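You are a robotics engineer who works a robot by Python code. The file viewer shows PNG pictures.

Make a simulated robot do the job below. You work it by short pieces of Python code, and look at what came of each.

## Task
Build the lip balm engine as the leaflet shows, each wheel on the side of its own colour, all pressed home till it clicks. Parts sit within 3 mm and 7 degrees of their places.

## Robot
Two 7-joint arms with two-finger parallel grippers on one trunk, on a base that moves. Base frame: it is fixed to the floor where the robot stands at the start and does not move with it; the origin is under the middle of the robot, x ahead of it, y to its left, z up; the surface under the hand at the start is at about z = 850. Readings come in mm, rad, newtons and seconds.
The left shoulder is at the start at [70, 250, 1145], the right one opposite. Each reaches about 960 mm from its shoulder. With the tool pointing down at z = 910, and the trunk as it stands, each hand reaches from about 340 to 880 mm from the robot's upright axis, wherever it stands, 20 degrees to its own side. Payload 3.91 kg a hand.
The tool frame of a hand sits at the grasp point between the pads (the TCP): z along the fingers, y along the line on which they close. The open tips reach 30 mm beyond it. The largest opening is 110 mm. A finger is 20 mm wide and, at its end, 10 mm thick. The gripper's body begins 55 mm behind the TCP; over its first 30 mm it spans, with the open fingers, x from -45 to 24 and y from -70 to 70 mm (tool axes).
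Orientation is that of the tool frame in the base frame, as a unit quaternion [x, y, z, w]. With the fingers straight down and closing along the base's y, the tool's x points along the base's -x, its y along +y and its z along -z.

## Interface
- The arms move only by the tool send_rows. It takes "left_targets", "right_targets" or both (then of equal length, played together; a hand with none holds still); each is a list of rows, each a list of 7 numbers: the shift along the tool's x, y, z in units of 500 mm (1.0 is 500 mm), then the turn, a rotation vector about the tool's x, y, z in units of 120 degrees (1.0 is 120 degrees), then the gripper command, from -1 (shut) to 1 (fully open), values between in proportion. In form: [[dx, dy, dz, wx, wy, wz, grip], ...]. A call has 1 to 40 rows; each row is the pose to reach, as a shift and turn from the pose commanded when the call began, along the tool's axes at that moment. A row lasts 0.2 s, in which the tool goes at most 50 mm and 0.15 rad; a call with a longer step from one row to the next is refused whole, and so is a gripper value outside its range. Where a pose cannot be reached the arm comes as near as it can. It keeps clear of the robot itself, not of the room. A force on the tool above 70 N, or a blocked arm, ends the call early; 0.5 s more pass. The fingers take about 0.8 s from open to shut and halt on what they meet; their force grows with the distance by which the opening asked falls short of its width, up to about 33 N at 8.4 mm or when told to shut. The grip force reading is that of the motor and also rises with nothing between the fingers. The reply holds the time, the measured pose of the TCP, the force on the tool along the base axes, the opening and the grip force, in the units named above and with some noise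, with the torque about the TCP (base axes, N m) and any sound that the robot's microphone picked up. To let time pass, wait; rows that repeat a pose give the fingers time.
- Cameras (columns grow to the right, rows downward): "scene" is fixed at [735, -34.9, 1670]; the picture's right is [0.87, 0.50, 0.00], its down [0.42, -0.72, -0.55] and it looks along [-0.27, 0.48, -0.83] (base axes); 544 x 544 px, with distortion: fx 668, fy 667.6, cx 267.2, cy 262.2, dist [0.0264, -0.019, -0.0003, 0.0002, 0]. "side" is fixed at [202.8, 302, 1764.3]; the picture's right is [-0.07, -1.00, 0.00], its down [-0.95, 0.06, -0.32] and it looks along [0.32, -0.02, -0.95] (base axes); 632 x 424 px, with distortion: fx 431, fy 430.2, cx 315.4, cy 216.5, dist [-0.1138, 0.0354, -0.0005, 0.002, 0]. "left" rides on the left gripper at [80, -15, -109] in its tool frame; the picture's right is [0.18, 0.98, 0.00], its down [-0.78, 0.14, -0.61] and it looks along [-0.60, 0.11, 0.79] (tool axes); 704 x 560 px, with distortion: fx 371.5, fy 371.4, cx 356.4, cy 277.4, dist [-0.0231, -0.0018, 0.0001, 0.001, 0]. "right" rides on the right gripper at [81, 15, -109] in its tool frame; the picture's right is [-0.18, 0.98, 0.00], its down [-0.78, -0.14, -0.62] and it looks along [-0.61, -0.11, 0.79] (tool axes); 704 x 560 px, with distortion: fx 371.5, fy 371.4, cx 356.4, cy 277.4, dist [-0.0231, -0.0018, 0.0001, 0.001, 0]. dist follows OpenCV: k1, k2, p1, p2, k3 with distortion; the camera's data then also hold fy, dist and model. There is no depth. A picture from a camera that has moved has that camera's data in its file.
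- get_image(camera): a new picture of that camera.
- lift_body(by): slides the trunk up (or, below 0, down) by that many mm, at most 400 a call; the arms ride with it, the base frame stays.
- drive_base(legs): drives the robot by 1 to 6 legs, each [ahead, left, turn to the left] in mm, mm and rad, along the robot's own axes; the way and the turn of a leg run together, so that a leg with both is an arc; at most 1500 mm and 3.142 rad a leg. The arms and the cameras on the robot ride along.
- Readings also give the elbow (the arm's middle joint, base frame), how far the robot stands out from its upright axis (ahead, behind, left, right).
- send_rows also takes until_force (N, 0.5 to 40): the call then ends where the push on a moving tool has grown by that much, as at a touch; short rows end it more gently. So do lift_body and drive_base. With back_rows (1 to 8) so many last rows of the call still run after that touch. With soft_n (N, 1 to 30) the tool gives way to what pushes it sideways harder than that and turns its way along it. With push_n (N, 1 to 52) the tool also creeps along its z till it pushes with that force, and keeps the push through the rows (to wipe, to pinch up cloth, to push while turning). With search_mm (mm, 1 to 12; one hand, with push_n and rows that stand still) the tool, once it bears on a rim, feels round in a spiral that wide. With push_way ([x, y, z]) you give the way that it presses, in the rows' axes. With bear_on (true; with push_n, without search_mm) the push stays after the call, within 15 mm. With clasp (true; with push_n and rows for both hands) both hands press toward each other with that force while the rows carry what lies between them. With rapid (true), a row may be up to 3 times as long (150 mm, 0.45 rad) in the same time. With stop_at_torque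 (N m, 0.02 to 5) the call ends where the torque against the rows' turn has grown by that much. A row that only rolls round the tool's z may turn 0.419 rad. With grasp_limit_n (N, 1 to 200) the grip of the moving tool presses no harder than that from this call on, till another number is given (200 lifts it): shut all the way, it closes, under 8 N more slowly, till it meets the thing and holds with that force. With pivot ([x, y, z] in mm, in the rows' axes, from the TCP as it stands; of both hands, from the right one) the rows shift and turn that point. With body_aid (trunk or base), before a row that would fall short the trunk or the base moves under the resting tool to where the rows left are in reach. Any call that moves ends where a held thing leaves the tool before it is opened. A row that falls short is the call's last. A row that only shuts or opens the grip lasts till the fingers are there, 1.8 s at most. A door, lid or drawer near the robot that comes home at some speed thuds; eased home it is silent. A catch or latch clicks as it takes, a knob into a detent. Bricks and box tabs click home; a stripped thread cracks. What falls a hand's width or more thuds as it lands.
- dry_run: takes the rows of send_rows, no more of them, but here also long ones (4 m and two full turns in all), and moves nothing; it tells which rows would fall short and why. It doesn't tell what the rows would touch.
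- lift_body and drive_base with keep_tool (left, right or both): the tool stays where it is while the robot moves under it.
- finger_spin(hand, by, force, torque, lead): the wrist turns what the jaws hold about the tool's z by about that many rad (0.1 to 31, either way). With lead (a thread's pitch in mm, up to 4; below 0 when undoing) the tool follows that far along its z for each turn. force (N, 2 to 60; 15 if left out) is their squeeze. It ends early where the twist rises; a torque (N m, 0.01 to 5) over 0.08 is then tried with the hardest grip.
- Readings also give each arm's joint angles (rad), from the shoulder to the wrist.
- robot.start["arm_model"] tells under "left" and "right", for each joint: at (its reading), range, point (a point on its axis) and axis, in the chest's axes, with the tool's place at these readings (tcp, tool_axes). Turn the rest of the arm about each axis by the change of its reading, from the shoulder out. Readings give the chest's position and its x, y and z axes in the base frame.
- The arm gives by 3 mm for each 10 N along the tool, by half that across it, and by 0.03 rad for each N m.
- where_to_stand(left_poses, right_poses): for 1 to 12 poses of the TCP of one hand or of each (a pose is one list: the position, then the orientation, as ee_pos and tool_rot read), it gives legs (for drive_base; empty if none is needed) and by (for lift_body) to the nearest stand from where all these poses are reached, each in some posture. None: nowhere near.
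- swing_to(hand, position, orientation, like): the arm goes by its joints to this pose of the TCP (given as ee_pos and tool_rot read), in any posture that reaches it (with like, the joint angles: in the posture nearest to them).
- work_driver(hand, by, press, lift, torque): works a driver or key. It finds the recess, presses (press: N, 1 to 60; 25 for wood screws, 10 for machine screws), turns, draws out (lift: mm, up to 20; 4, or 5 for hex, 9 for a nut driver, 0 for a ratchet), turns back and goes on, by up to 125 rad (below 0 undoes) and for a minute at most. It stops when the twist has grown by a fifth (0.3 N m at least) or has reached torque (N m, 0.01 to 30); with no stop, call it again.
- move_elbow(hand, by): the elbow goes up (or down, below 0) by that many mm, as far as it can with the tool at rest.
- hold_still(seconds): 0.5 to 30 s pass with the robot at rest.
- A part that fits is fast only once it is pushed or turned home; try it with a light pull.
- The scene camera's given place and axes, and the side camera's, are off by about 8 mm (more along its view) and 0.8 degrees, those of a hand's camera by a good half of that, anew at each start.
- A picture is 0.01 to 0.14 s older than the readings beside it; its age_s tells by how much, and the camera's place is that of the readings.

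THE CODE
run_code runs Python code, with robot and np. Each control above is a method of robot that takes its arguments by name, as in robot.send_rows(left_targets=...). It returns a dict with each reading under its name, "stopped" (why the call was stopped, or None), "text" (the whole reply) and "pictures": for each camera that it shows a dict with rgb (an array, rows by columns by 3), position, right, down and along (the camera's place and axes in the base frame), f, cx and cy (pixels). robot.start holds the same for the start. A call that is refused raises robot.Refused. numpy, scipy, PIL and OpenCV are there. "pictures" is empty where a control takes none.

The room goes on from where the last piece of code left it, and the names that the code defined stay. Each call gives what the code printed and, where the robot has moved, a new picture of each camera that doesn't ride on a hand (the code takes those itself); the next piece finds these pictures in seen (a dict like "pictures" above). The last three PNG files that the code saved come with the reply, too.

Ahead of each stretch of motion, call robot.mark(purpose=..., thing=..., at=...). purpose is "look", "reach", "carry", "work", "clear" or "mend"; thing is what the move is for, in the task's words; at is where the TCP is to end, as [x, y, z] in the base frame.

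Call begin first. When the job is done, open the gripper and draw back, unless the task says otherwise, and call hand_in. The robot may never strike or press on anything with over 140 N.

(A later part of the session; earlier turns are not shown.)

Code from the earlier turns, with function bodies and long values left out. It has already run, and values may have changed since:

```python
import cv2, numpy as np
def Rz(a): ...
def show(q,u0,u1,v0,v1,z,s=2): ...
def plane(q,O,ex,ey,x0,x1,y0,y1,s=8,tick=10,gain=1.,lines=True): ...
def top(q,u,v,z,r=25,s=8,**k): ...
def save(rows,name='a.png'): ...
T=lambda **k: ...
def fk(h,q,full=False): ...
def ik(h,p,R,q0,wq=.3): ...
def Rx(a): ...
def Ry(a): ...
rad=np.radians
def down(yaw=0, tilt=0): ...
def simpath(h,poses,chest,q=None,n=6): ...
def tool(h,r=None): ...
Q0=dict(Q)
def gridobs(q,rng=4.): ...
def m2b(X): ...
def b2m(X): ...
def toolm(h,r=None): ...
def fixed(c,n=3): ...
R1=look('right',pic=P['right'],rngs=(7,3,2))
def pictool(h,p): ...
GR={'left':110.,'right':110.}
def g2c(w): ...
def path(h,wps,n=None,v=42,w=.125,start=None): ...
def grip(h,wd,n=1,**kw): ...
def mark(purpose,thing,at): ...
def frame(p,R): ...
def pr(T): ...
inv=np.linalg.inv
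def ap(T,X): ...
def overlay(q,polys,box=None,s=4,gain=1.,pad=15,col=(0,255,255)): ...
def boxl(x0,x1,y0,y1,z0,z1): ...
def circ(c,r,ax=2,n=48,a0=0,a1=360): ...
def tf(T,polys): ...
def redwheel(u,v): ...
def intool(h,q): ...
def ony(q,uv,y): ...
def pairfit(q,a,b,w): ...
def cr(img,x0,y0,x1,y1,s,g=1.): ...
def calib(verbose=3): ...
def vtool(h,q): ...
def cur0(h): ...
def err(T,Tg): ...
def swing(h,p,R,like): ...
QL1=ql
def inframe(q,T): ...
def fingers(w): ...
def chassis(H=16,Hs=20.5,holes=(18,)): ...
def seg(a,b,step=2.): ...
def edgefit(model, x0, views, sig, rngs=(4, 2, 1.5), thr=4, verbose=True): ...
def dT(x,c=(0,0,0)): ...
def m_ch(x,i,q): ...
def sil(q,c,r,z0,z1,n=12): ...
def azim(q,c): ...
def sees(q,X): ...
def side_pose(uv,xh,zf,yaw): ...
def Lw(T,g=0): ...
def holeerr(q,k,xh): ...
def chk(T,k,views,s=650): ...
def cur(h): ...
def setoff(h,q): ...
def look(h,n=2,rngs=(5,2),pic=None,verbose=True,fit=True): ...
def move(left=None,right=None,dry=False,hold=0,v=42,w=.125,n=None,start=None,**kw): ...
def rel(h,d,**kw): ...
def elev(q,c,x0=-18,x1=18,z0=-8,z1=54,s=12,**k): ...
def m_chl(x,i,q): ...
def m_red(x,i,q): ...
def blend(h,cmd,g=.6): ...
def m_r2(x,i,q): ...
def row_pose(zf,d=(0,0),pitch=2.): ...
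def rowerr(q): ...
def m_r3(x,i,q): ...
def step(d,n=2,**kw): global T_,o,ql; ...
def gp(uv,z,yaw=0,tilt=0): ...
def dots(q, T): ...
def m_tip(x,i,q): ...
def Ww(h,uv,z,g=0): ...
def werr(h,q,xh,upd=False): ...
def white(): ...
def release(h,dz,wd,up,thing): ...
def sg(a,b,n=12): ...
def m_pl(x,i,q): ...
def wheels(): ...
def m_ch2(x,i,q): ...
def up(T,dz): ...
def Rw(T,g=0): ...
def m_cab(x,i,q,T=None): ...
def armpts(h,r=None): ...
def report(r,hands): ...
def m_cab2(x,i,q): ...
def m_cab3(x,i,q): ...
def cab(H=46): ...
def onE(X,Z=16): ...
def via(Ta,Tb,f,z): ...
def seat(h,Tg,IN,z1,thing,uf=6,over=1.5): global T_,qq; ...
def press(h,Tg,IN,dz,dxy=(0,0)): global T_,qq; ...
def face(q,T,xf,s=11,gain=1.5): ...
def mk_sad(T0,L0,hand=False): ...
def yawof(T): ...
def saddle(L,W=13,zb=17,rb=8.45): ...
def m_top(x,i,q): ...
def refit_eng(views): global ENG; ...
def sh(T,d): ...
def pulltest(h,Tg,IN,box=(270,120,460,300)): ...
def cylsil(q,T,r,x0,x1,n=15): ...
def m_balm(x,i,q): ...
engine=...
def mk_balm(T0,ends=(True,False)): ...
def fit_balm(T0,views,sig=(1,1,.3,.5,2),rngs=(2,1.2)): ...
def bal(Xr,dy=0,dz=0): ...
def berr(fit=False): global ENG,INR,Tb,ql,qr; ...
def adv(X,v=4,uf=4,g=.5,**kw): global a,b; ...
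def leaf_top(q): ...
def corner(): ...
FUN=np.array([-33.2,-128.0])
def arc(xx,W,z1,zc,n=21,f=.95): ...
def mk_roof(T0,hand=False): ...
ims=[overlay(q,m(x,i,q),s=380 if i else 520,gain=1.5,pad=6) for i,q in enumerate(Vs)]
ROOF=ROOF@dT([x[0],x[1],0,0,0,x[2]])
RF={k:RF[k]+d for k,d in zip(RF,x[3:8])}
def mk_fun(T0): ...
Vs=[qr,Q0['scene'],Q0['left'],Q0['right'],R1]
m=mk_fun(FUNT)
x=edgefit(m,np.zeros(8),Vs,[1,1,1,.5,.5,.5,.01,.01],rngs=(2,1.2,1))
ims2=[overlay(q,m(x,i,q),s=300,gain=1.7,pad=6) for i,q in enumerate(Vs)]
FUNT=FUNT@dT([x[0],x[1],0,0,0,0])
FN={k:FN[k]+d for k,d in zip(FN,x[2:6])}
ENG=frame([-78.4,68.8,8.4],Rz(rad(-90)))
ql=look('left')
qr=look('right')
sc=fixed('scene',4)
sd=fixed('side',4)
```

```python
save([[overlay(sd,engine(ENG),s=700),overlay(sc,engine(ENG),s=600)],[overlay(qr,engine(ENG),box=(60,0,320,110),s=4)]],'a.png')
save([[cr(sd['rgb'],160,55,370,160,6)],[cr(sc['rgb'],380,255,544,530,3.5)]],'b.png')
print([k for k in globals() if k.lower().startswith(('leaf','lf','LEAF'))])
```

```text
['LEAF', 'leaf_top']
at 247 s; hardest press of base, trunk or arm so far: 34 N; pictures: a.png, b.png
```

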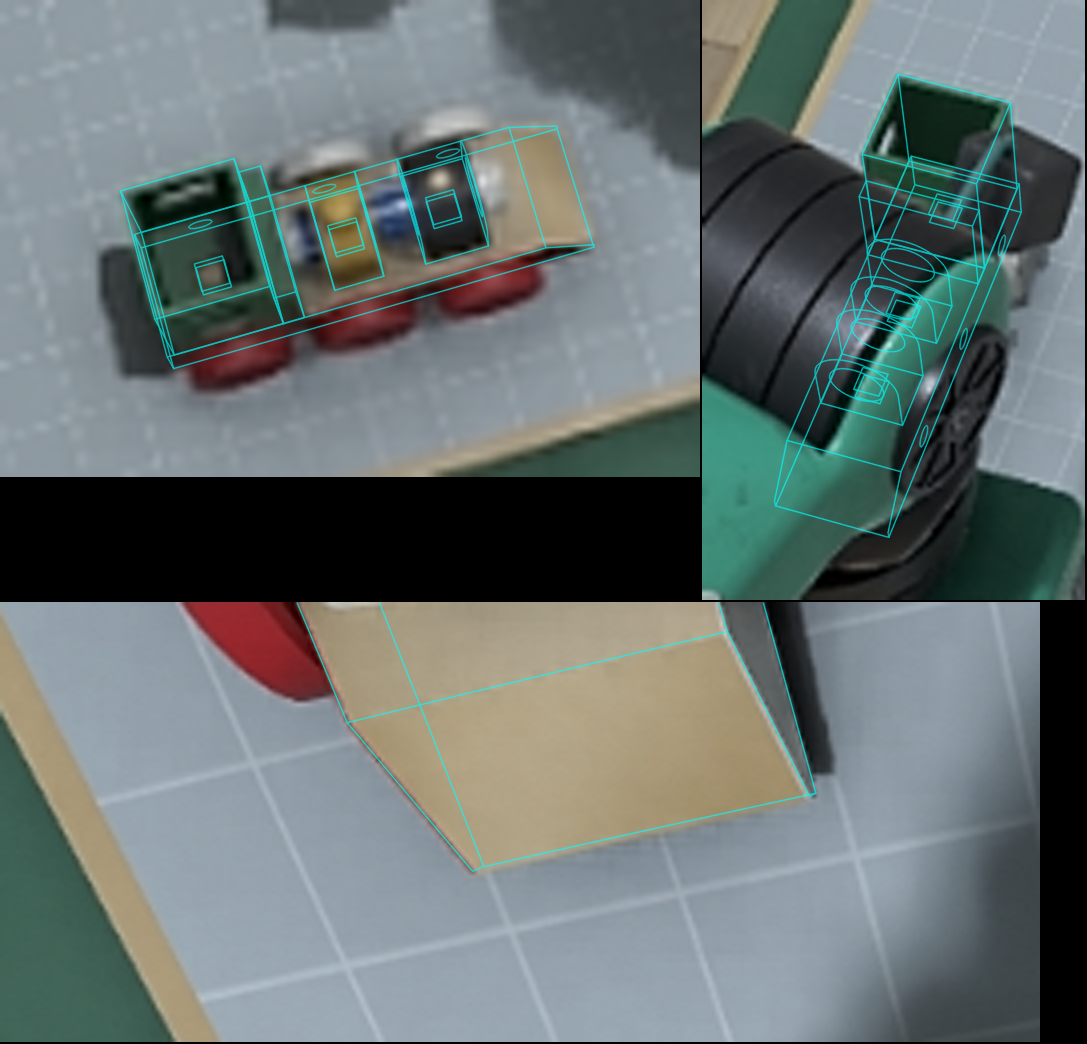

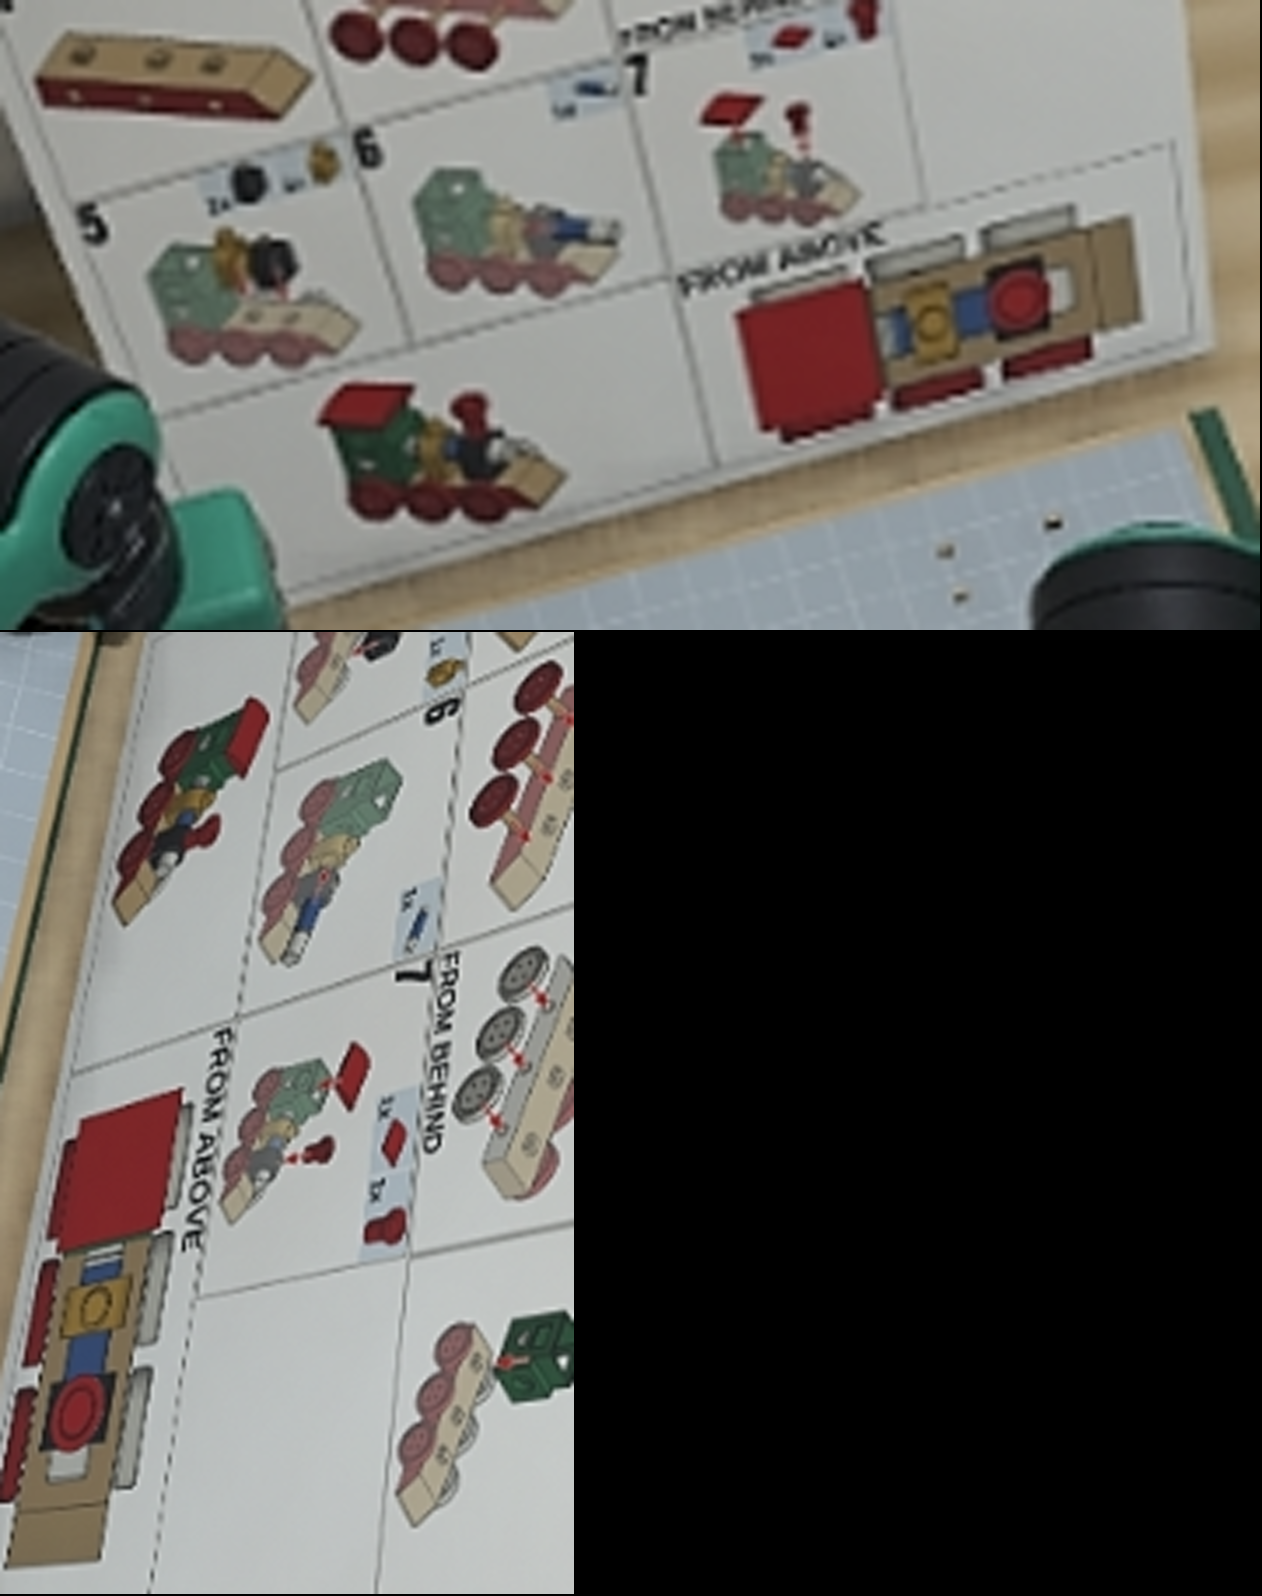

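```python
def m_e2(x,i,q):
    T=ENG@dT([x[0],x[1],x[2],0,0,x[3]],(54,0,7))
    if i==0: o=[sg([108,-16,16],[108,16,16],20),sg([122,-16,3],[122,16,3],20),sg([109,-18,15.07],[121,-18,3.93],14),sg([109,18,15.07],[121,18,3.93],14),sg([101,18,16],[107,18,16],8),sg([98,-18,16],[107,-18,16],8)]
    else: o=[sg([2,-16,62],[2,16,62],20),sg([4,-18,62],[31,-18,62],20),sg([4,18,62],[14 if i==1 else 31,18,62],10)]
    return tf(T,o)
x=edgefit(m_e2,np.zeros(4),[qr,sc,sd],[2,2,.05,2],rngs=(2,1.2)); E2=ENG@dT([x[0],x[1],x[2],0,0,x[3]],(54,0,7)); print(E2[:3,3],yawof(E2))
save([[overlay(q,m_e2(x,i,q),s=500) for i,q in enumerate([qr,sc,sd])]])
move(left=[(*gp(ROOF[:2,3],34,0),48)],right=[(*gp(FUNT[:2,3],41,-90),30)],dry=True)
print(gp(ROOF[:2,3],34,0),gp(FUNT[:2,3],41,-90))
```

```text
fit [ 0.32 -0.14 -0.97  0.05] [(67, 0.12), (49, 0.3), (47, 0.48)]
[-78.59  68.48   7.43] -89.95098925253448
2 every row is in reach
(array([141.46, 176.67,  34.  ]), array([[-1.,  0.,  0.],
       [ 0.,  1.,  0.],
       [ 0.,  0., -1.]])) (array([ -32.98, -127.19,   41.  ]), array([[-0.,  1.,  0.],
       [ 1.,  0.,  0.],
       [ 0.,  0., -1.]]))
at 247 s; hardest press of base, trunk or arm so far: 34 N; pictures: scene, side, a.png
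```

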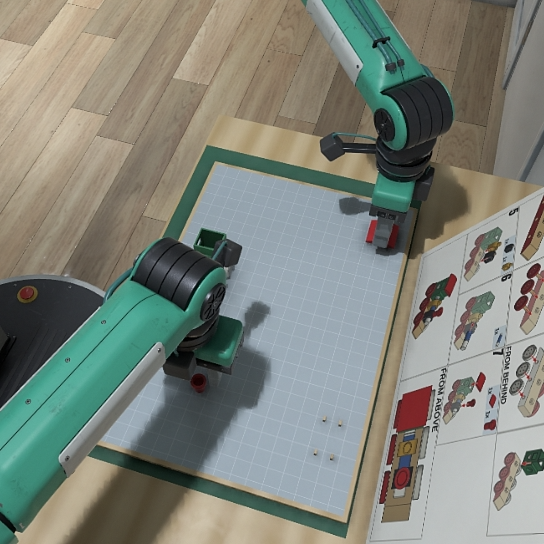

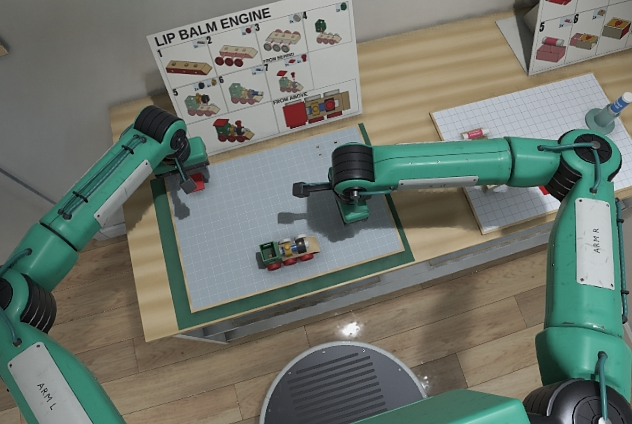

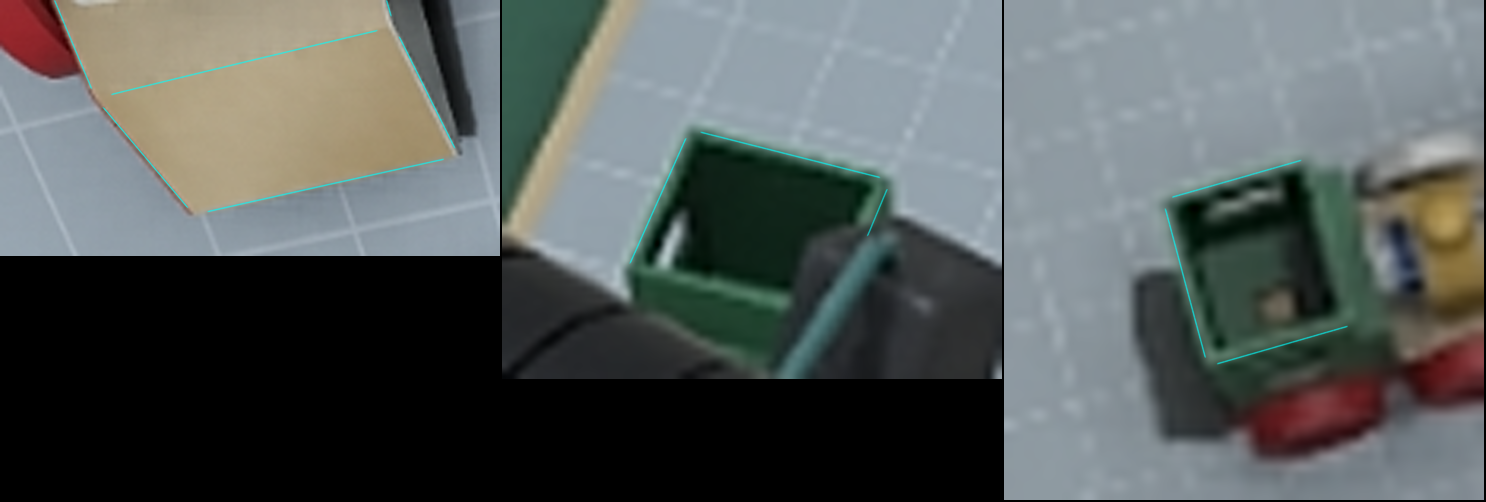

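```python
ENG=frame([-78.5,68.6,8.2],Rz(rad(-90)))
pl=gp(ROOF[:2,3],32.5,0); prr=gp(FUNT[:2,3],41,-90)
mark('reach','roof and funnel',pl[0])
r=move(left=[(pl[0]+[0,0,14],pl[1],54),(*pl,50)],right=[(prr[0]+[0,0,13],prr[1],34),(*prr,30)],n=4)
ql=look('left'); qr=look('right'); sc=fixed('scene',3)
xr=edgefit(mk_roof(ROOF),np.zeros(10),[ql,sc],[2,2,3,.01,.01,.01,.01,.01,.01,.01],rngs=(3,1.5))
xf=edgefit(mk_fun(FUNT),np.zeros(8),[qr,sc],[2,2,.01,.01,.01,.01,.01,.01],rngs=(3,1.5))
save([[overlay(ql,mk_roof(ROOF)(xr,0,ql),box=(230,110,500,330),s=3,gain=1.5),overlay(qr,mk_fun(FUNT)(xf,0,qr),box=(260,130,460,300),s=3.8,gain=1.8)]])
```

```text
left p [142.51 176.7   35.25] F [-0.76 -0.65  0.3 ] T [0.03 0.01 0.01] w 50.4 g 0.1 q [ 1.46  0.52 -1.73  1.29  1.54 -1.33  0.79] elbow [-127.  423.  315.]
right p [ -32.35 -129.06   42.96] F [-0.15  0.24 -0.8 ] T [-0.04 -0.01  0.03] w 30.0 g 0.1 q [ 1.36  0.61 -1.64  1.89 -1.79  1.45 -0.28] elbow [-157. -477.  287.]
  t 248.2 stopped: None ['hardest press of base, trunk or arm so far: 34 N', 'stops so far: 1']
  left n 126 at [141.52 177.01  32.7 ] off [ 1.51 -0.41 -0.74] [-0.02 -0.    0.06]
  right n 296 at [ -31.98 -127.29   41.72] off [-0.08  0.72  0.61] [0.07 0.05 0.09]
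fit [-0.    0.01  0.13  0.03  0.01 -0.    0.    0.    0.    0.  ] [(100, 0.15), (57, 0.24)]
fit [-0.01 -0.01  0.    0.    0.01  0.    0.    0.  ] [(61, 0.14), (48, 0.34)]
at 248 s; hardest press of base, trunk or arm so far: 34 N; pictures: scene, side, a.png
```

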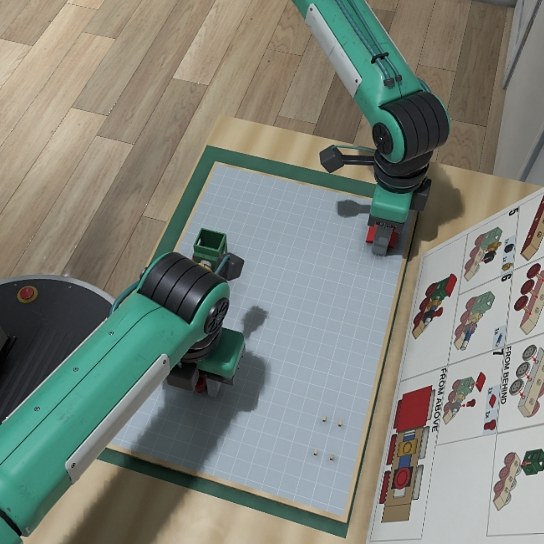

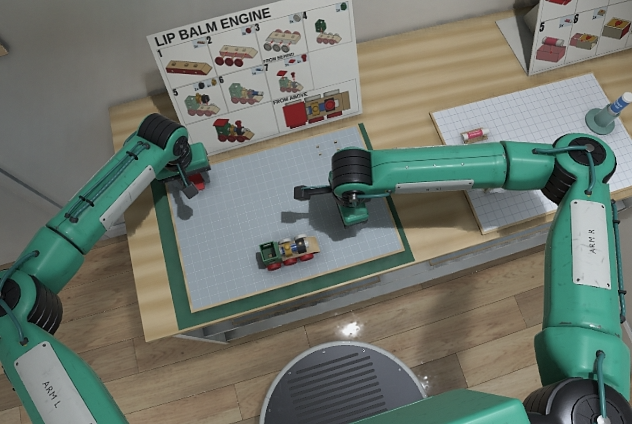

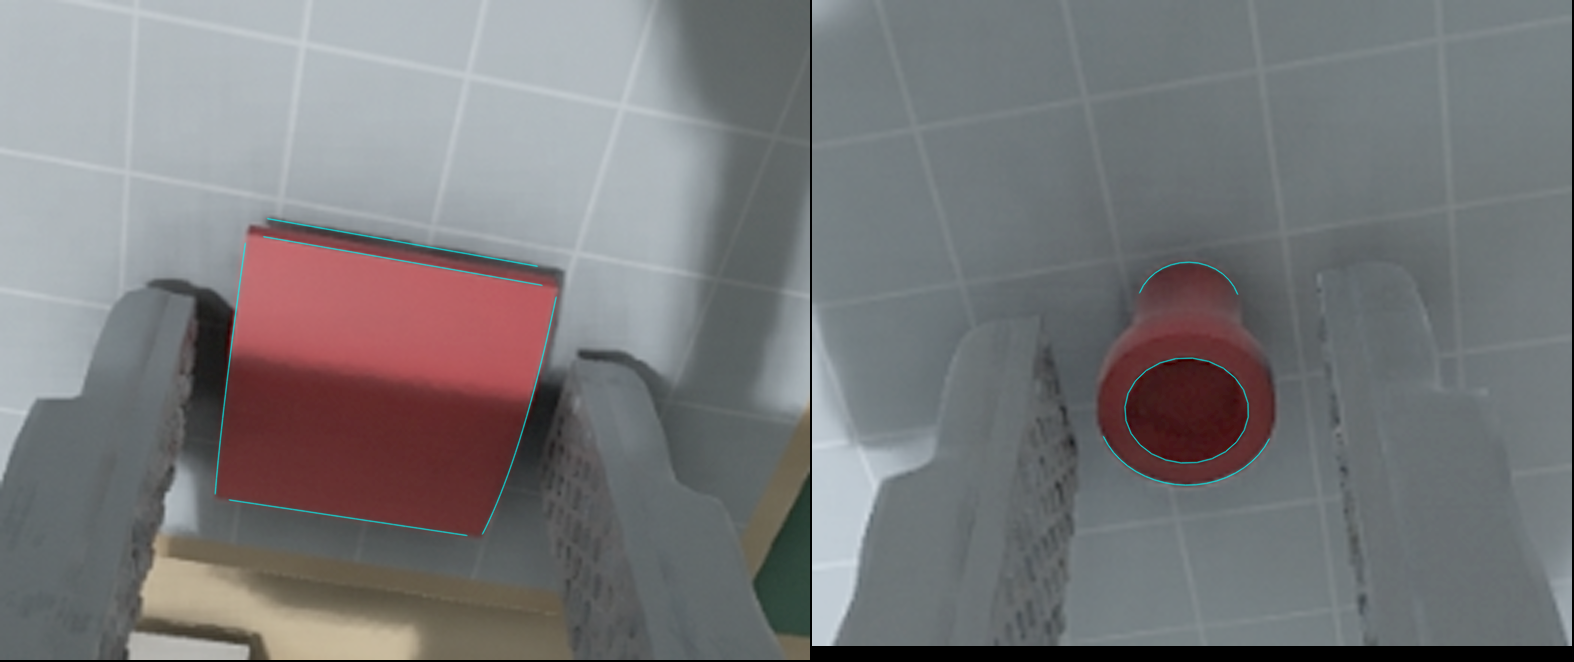

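```python
RF['z0']=6.0
pL,RL=cur('left'); pR,RR=cur('right')
r=move(left=[(pL+[0,-.2,0],RL,44)],right=[(pR+[-.9,0,0],RR,24)],n=1)
r=robot.send_rows(left_targets=[[0,0,0,0,0,0,-1]]*2,right_targets=[[0,0,0,0,0,0,-1]]*2); GR['left']=0; GR['right']=0; report(r,['left','right'])
ql=look('left'); qr=look('right'); sc=fixed('scene',3)
xr=edgefit(mk_roof(ROOF,True),np.zeros(10),[ql,sc],[2,2,3,.01,.01,.01,.01,.01,.3,.5],rngs=(1.5,1))
xf=edgefit(mk_fun(FUNT),np.zeros(8),[qr],[2,2,.01,.01,.01,.01,.2,3],rngs=(3,1.5))
save([[overlay(ql,mk_roof(ROOF,True)(xr,0,ql),box=(260,130,470,320),s=3.6,gain=1.5),overlay(qr,mk_fun(FUNT)(xf,0,qr),box=(290,160,430,290),s=5.2,gain=1.8)]])
```

```text
left p [142.66 176.46  35.25] F [-0.55 -0.18 -0.2 ] T [-0.02 -0.03  0.  ] w 43.7 g 0.0 q [ 1.46  0.52 -1.73  1.29  1.54 -1.33  0.79] elbow [-129.  417.  315.]
right p [ -33.44 -127.99   42.86] F [0.26 0.25 0.6 ] T [-0.02 -0.02 -0.03] w 24.1 g 0.1 q [ 1.36  0.62 -1.64  1.89 -1.79  1.45 -0.28] elbow [-154. -477.  287.]
  t 248.8 stopped: None ['hardest press of base, trunk or arm so far: 34 N', 'stops so far: 1']
left p [142.15 175.55  34.45] F [ 0.02 -0.82 -0.2 ] T [0.01 0.01 0.02] w 38.5 g 32.6 q [ 1.46  0.52 -1.73  1.29  1.53 -1.33  0.79] elbow [-129.  417.  315.]
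right p [ -34.69 -128.53   43.06] F [-0.12 -0.08 -0.2 ] T [ 0.03 -0.02  0.01] w 18.4 g 33.2 q [ 1.36  0.62 -1.64  1.89 -1.79  1.45 -0.28] elbow [-154. -477.  287.]
  t 249.7 stopped: None ['left_mean force: [-0.03, 0.33, -0.1]', 'right_mean force: [-0.06, 0.07, 0.08]', 'hardest press of base, trunk or arm so far: 34 N', 'stops so far: 1']
  left n 132 at [141.77 176.23  32.47] off [ 0.14 -0.97 -0.98] [ 0.02 -0.03  0.12]
  right n 286 at [ -33.68 -127.4    41.26] off [ 1.41  2.38 -0.18] [ 0.04 -0.06  0.02]
fit [ 0.47  0.28 -0.11  0.    0.   -0.    0.    0.    0.34  0.03] [(74, 0.13), (44, 0.11)]
fit [-0.73 -1.07  0.   -0.    0.    0.    1.3   0.05] [(57, 0.12)]
at 250 s; hardest press of base, trunk or arm so far: 34 N; pictures: scene, side, a.png
```

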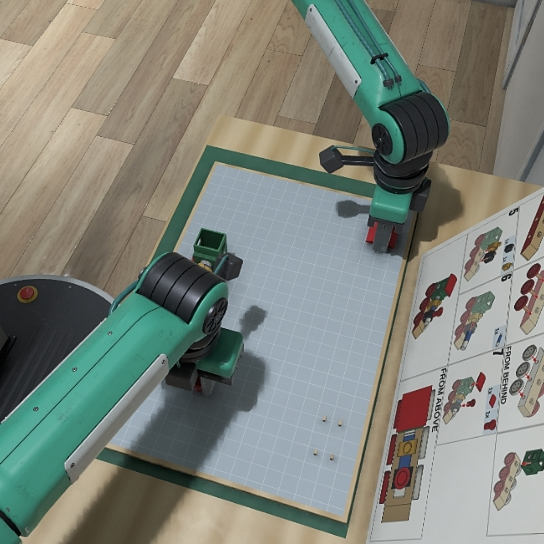

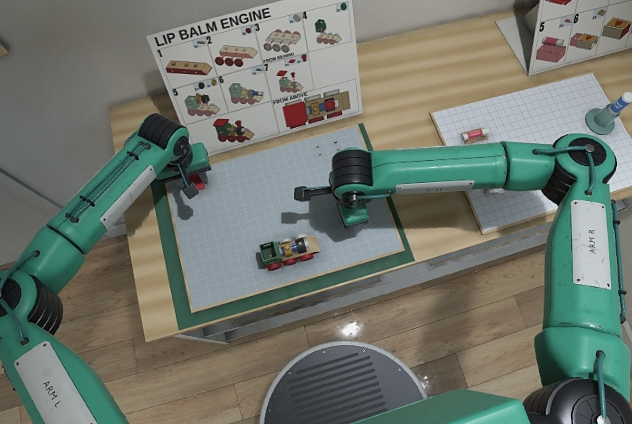

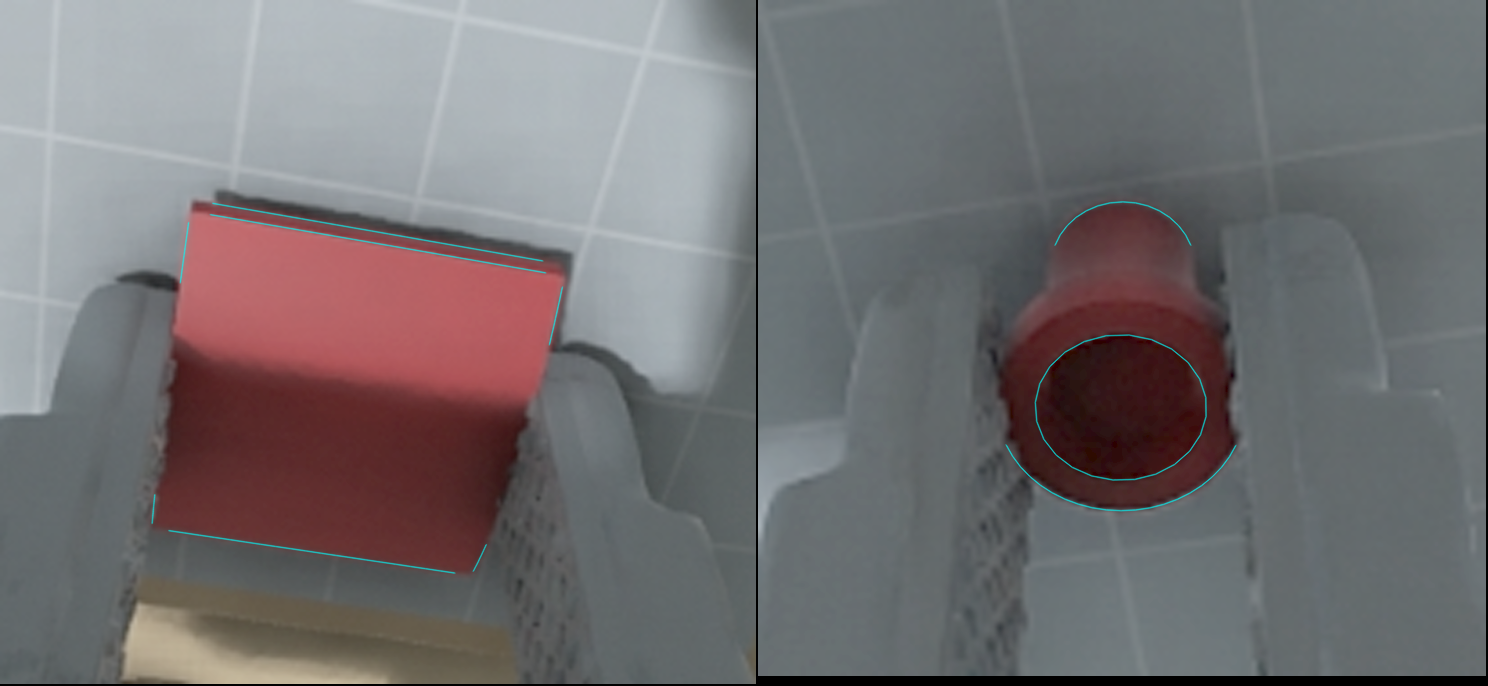

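```python
INL=inv(ql['T'])@ROOF@dT([xr[0],xr[1],xr[8],xr[9],0,xr[2]],(0,0,6))
INR=inv(qr['T'])@FUNT@dT([xf[0],xf[1],xf[6],0,xf[7],0],(0,0,20))
print(INL,INR)
TR=onE(17.5,56); TF=onE(84,46)
print(Lw(TR),Rw(TF))
sd=fixed('side',3)
save([[plane(sd,[-30,-80,160],[0,-1,0],[1,0,0],-110,110,-90,90,3.5,tick=20,lines=True),plane(sc,[142,176,110],[0,-1,0],[1,0,0],-110,110,-110,90,3.2,tick=20,lines=True)]])
TLn=ql['T']@INL; TRn=qr['T']@INR
wl=[Lw(up(TLn,25)),Lw(sh(TLn,[-45,-25,70])),Lw(sh(TR,[45,25,32])),Lw(up(TR,24)),Lw(up(TR,16))]
move(left=wl,dry=True)
```

```text
[[ 0.   -1.   -0.   -0.91]
 [-1.   -0.   -0.    0.12]
 [ 0.    0.   -1.   32.13]
 [ 0.    0.    0.    1.  ]] [[-1.    0.   -0.   -0.03]
 [ 0.    1.   -0.01 -0.07]
 [ 0.   -0.01 -1.   39.96]
 [ 0.    0.    0.    1.  ]]
(array([-79.46,  51.12,  96.33]), array([[-1., -0.,  0.],
       [-0.,  1., -0.],
       [-0., -0., -1.]]), 0) (array([-78.12, -15.33,  94.16]), array([[ 0.  ,  1.  , -0.01],
       [ 1.  , -0.  , -0.  ],
       [-0.  , -0.01, -1.  ]]), 0)
10 every row is in reach
at 250 s; hardest press of base, trunk or arm so far: 34 N; pictures: scene, side, a.png
```

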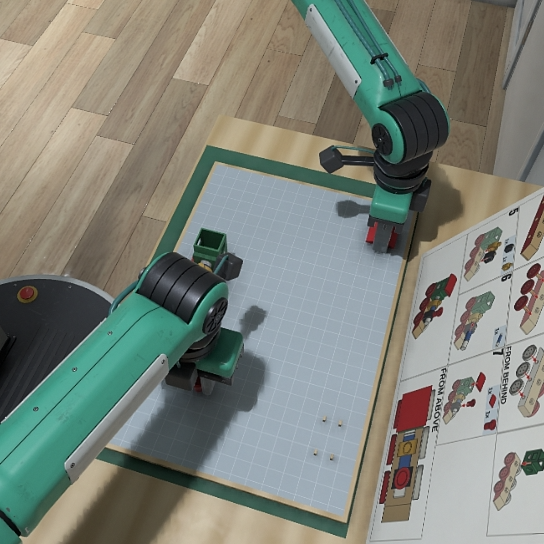

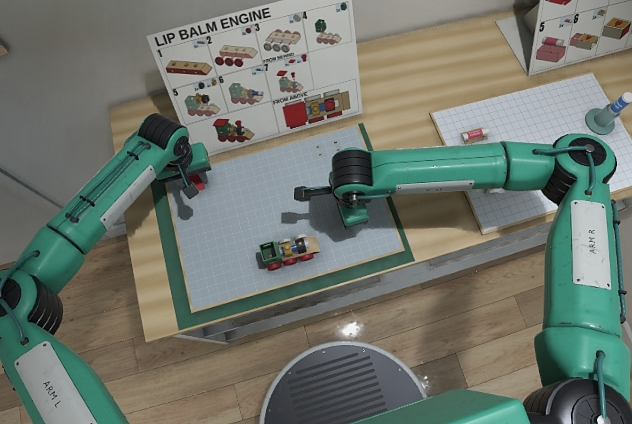

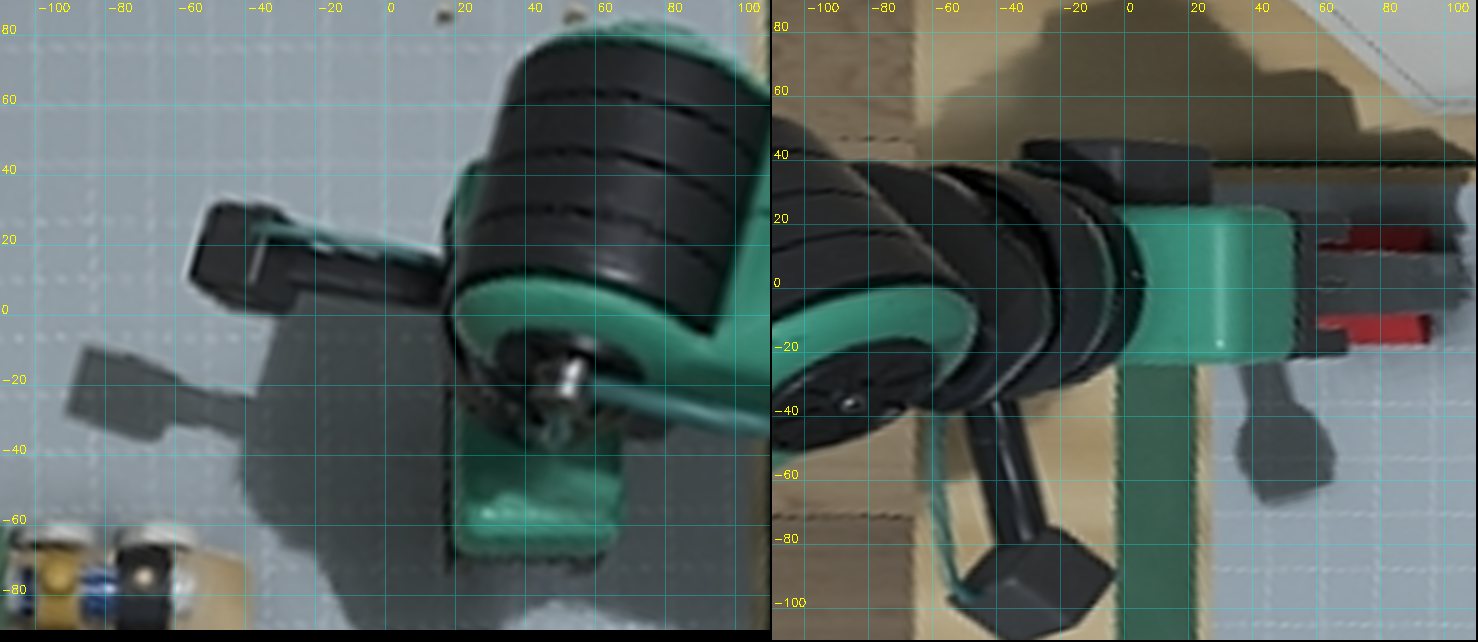

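```python
mark('carry','roof',Lw(up(TR,16))[0])
r=move(left=wl,n=12)
ql=look('left'); sc=fixed('scene',4); sd=fixed('side',4)
T_=ql['T']@INL; print(err(T_,TR))
rm=mk_roof(T_,True)(np.zeros(10),0,ql)
save([[overlay(ql,rm+tf(onE(17.5),cab()),box=(260,60,520,320),s=3.2,gain=1.6),cr(ql['rgb'],260,60,520,320,3.2,1.6)],[overlay(q,tf(onE(17.5),cab())+mk_roof(T_,True)(np.zeros(10),1,q),s=600) for q in (sc,sd)]])
```

```text
left p [-78.76  51.12 113.13] F [-0.49 -1.22 -1.3 ] T [0.02 0.01 0.  ] w 38.5 g 32.9 q [ 1.57  0.51 -1.72  2.01  1.49 -1.43  1.51] elbow [-128.  415.  359.]
  t 252.5 stopped: None ['hardest press of base, trunk or arm so far: 34 N', 'stops so far: 1']
  left n 562 at [-80.64  50.91 111.75] off [-0.17 -0.26 -1.12] [-0.09  0.09  0.05]
[-1.18 -0.24 15.42 -0.04 -0.   -0.1 ]
at 253 s; hardest press of base, trunk or arm so far: 34 N; pictures: scene, side, a.png
```

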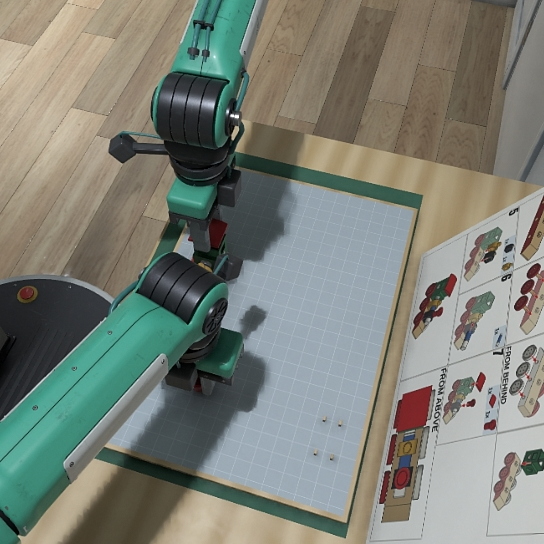

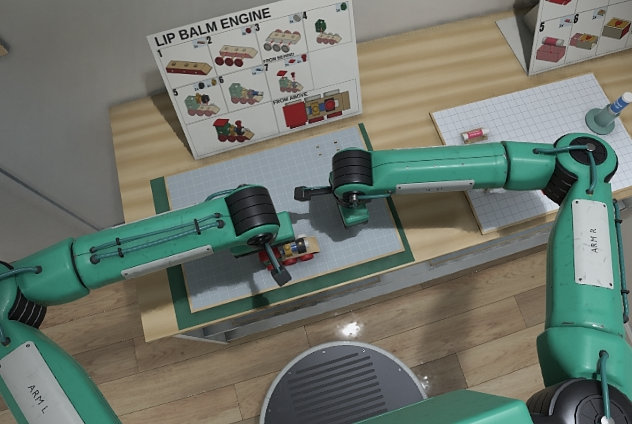

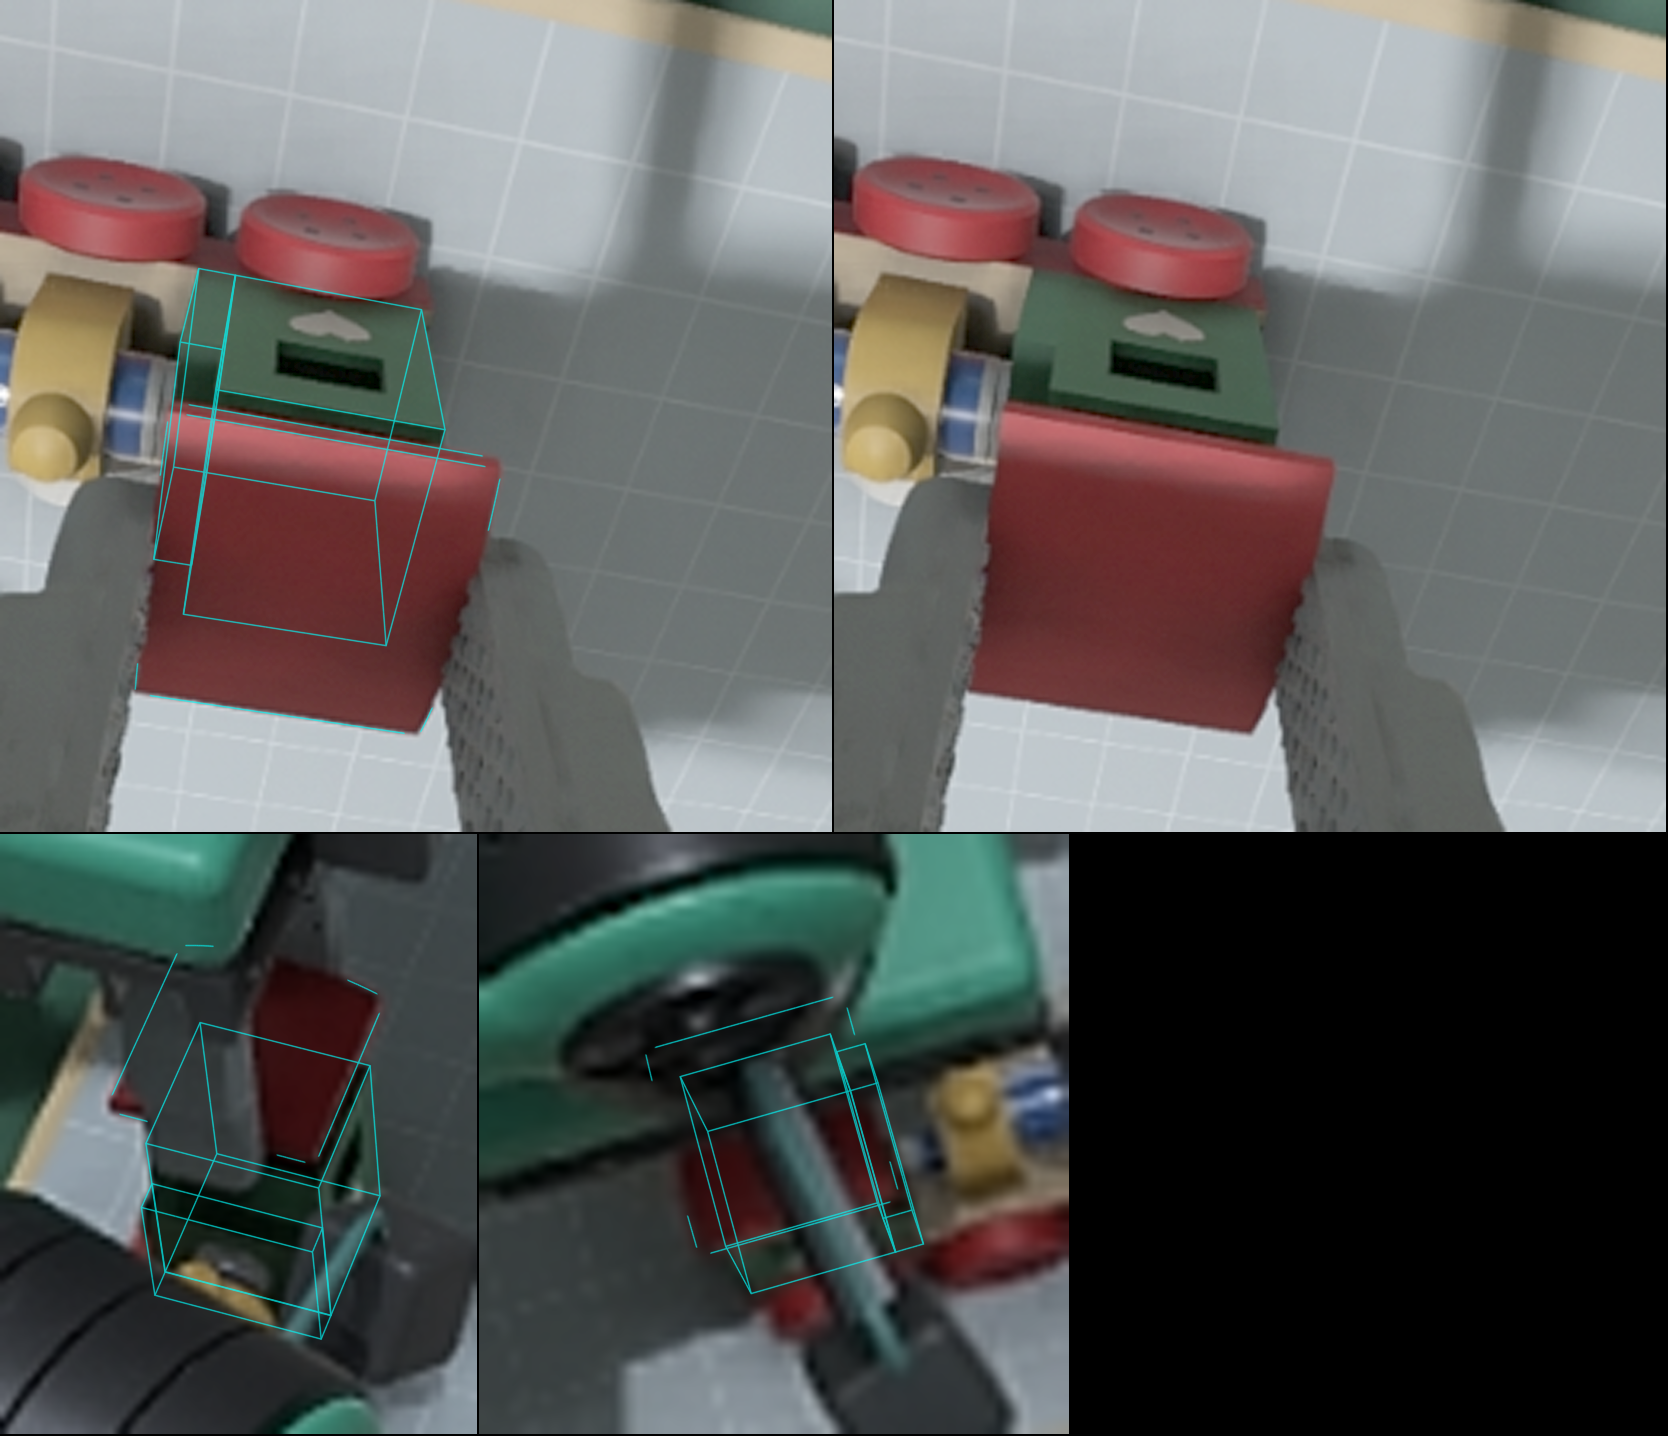

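```python
def m_cabL(x,i,q):
    T=ENG@dT([x[0],x[1],x[2],0,0,x[3]],(17.5,0,7))
    o=[sg([3,-18,62],[32,-18,62],24),sg([2,-18,19],[2,-18,60],20),sg([33,-18,50],[33,-18,61],8),sg([39,-18,17],[39,-18,40],14),sg([41,-18,16],[48,-18,16],6),sg([98,-18,16],[107,-18,16],8),sg([108,-16,16],[108,-8,16],8),sg([122,-16,3],[122,0,3],10)]
    return tf(T,o)
x=edgefit(m_cabL,np.zeros(4),[ql],[2,2,.2,1],rngs=(2,1.2)); E2=ENG@dT([x[0],x[1],x[2],0,0,x[3]],(17.5,0,7)); print(E2[:3,3],yawof(E2))
xr=edgefit(mk_roof(T_,True),np.zeros(10),[ql],[2,2,3,.01,.01,.01,.01,.01,.05,.1],rngs=(1.5,1))
save([[overlay(ql,m_cabL(x,0,ql),box=(130,80,450,260),s=5,gain=1.5)]])
```

```text
fit [-0.03 -0.17  0.23  0.15] [(85, 0.11)]
[-78.71  68.63   8.43] -89.84900455522536
fit [ 0.03 -0.02 -0.1  -0.    0.   -0.    0.    0.    0.   -0.01] [(76, 0.17)]
at 253 s; hardest press of base, trunk or arm so far: 34 N; pictures: a.png
```

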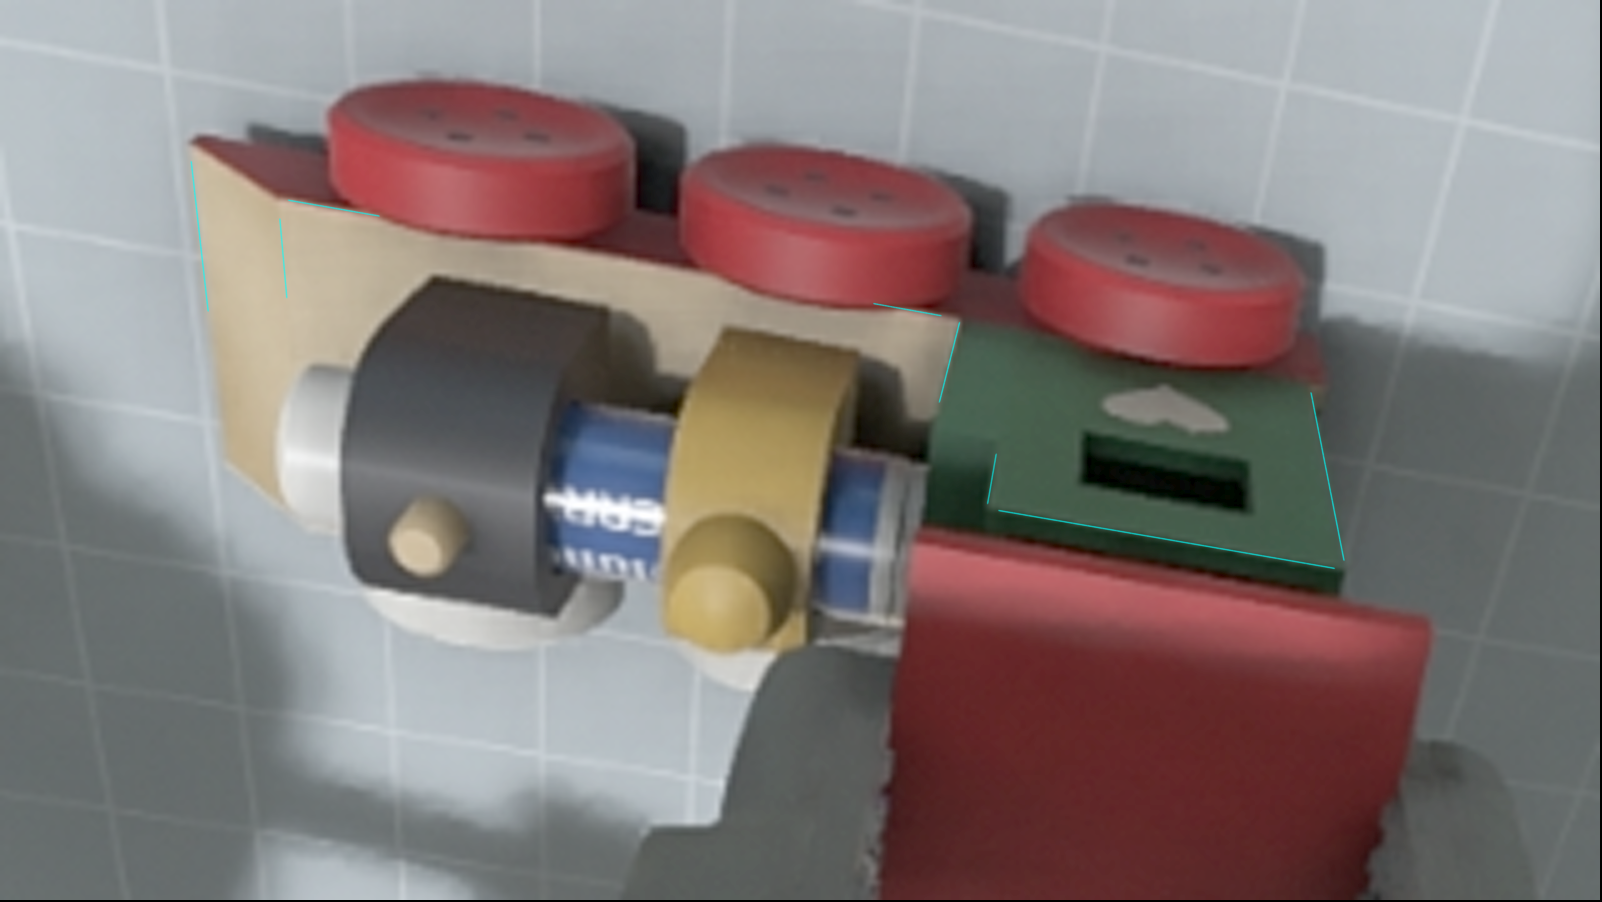

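```python
ENG=E2.copy(); qlE=ql; TR=onE(17.5,56)
mark('carry','roof',Lw(up(TR,8.5))[0])
r=seat('left',TR,INL,8.5,'roof',uf=7,over=1.5)
print('snap' in r['text'])
save([[overlay(qq,mk_roof(T_,True)(np.zeros(10),0,qq)+tf(onE(17.5),cab()),box=(260,60,520,320),s=3.2,gain=1.6),cr(qq['rgb'],260,60,520,320,3.2,1.6)]])
```

```text
left p [-78.09  51.37 107.43] F [ 0.44 -0.31 -0.5 ] T [-0.   -0.01  0.02] w 38.5 g 33.1 q [ 1.55  0.51 -1.73  2.01  1.48 -1.42  1.52] elbow [-126.  416.  354.]
  t 253.2 stopped: None ['hardest press of base, trunk or arm so far: 34 N', 'stops so far: 1']
  err [ 0.86  0.47  8.46 -0.01  0.04  0.23]
left p [-79.97  51.19 104.54] F [ 0.17 -0.14  0.1 ] T [-0.03  0.02  0.01] w 38.5 g 33.4 q [ 1.55  0.51 -1.73  2.01  1.48 -1.42  1.52] elbow [-130.  414.  353.]
  t 255.0 stopped: stopped in row 7 (left hand): the force on the tool changed by as much as was asked; the commanded pose now lies on the row's line, as far along as the tool got ['hardest press of base, trunk or arm so far: 34 N', 'stops so far: 1']
  err [-0.15 -0.31  5.93  0.    0.04  0.2 ]
False
at 255 s; hardest press of base, trunk or arm so far: 34 N; pictures: scene, side, a.png
```

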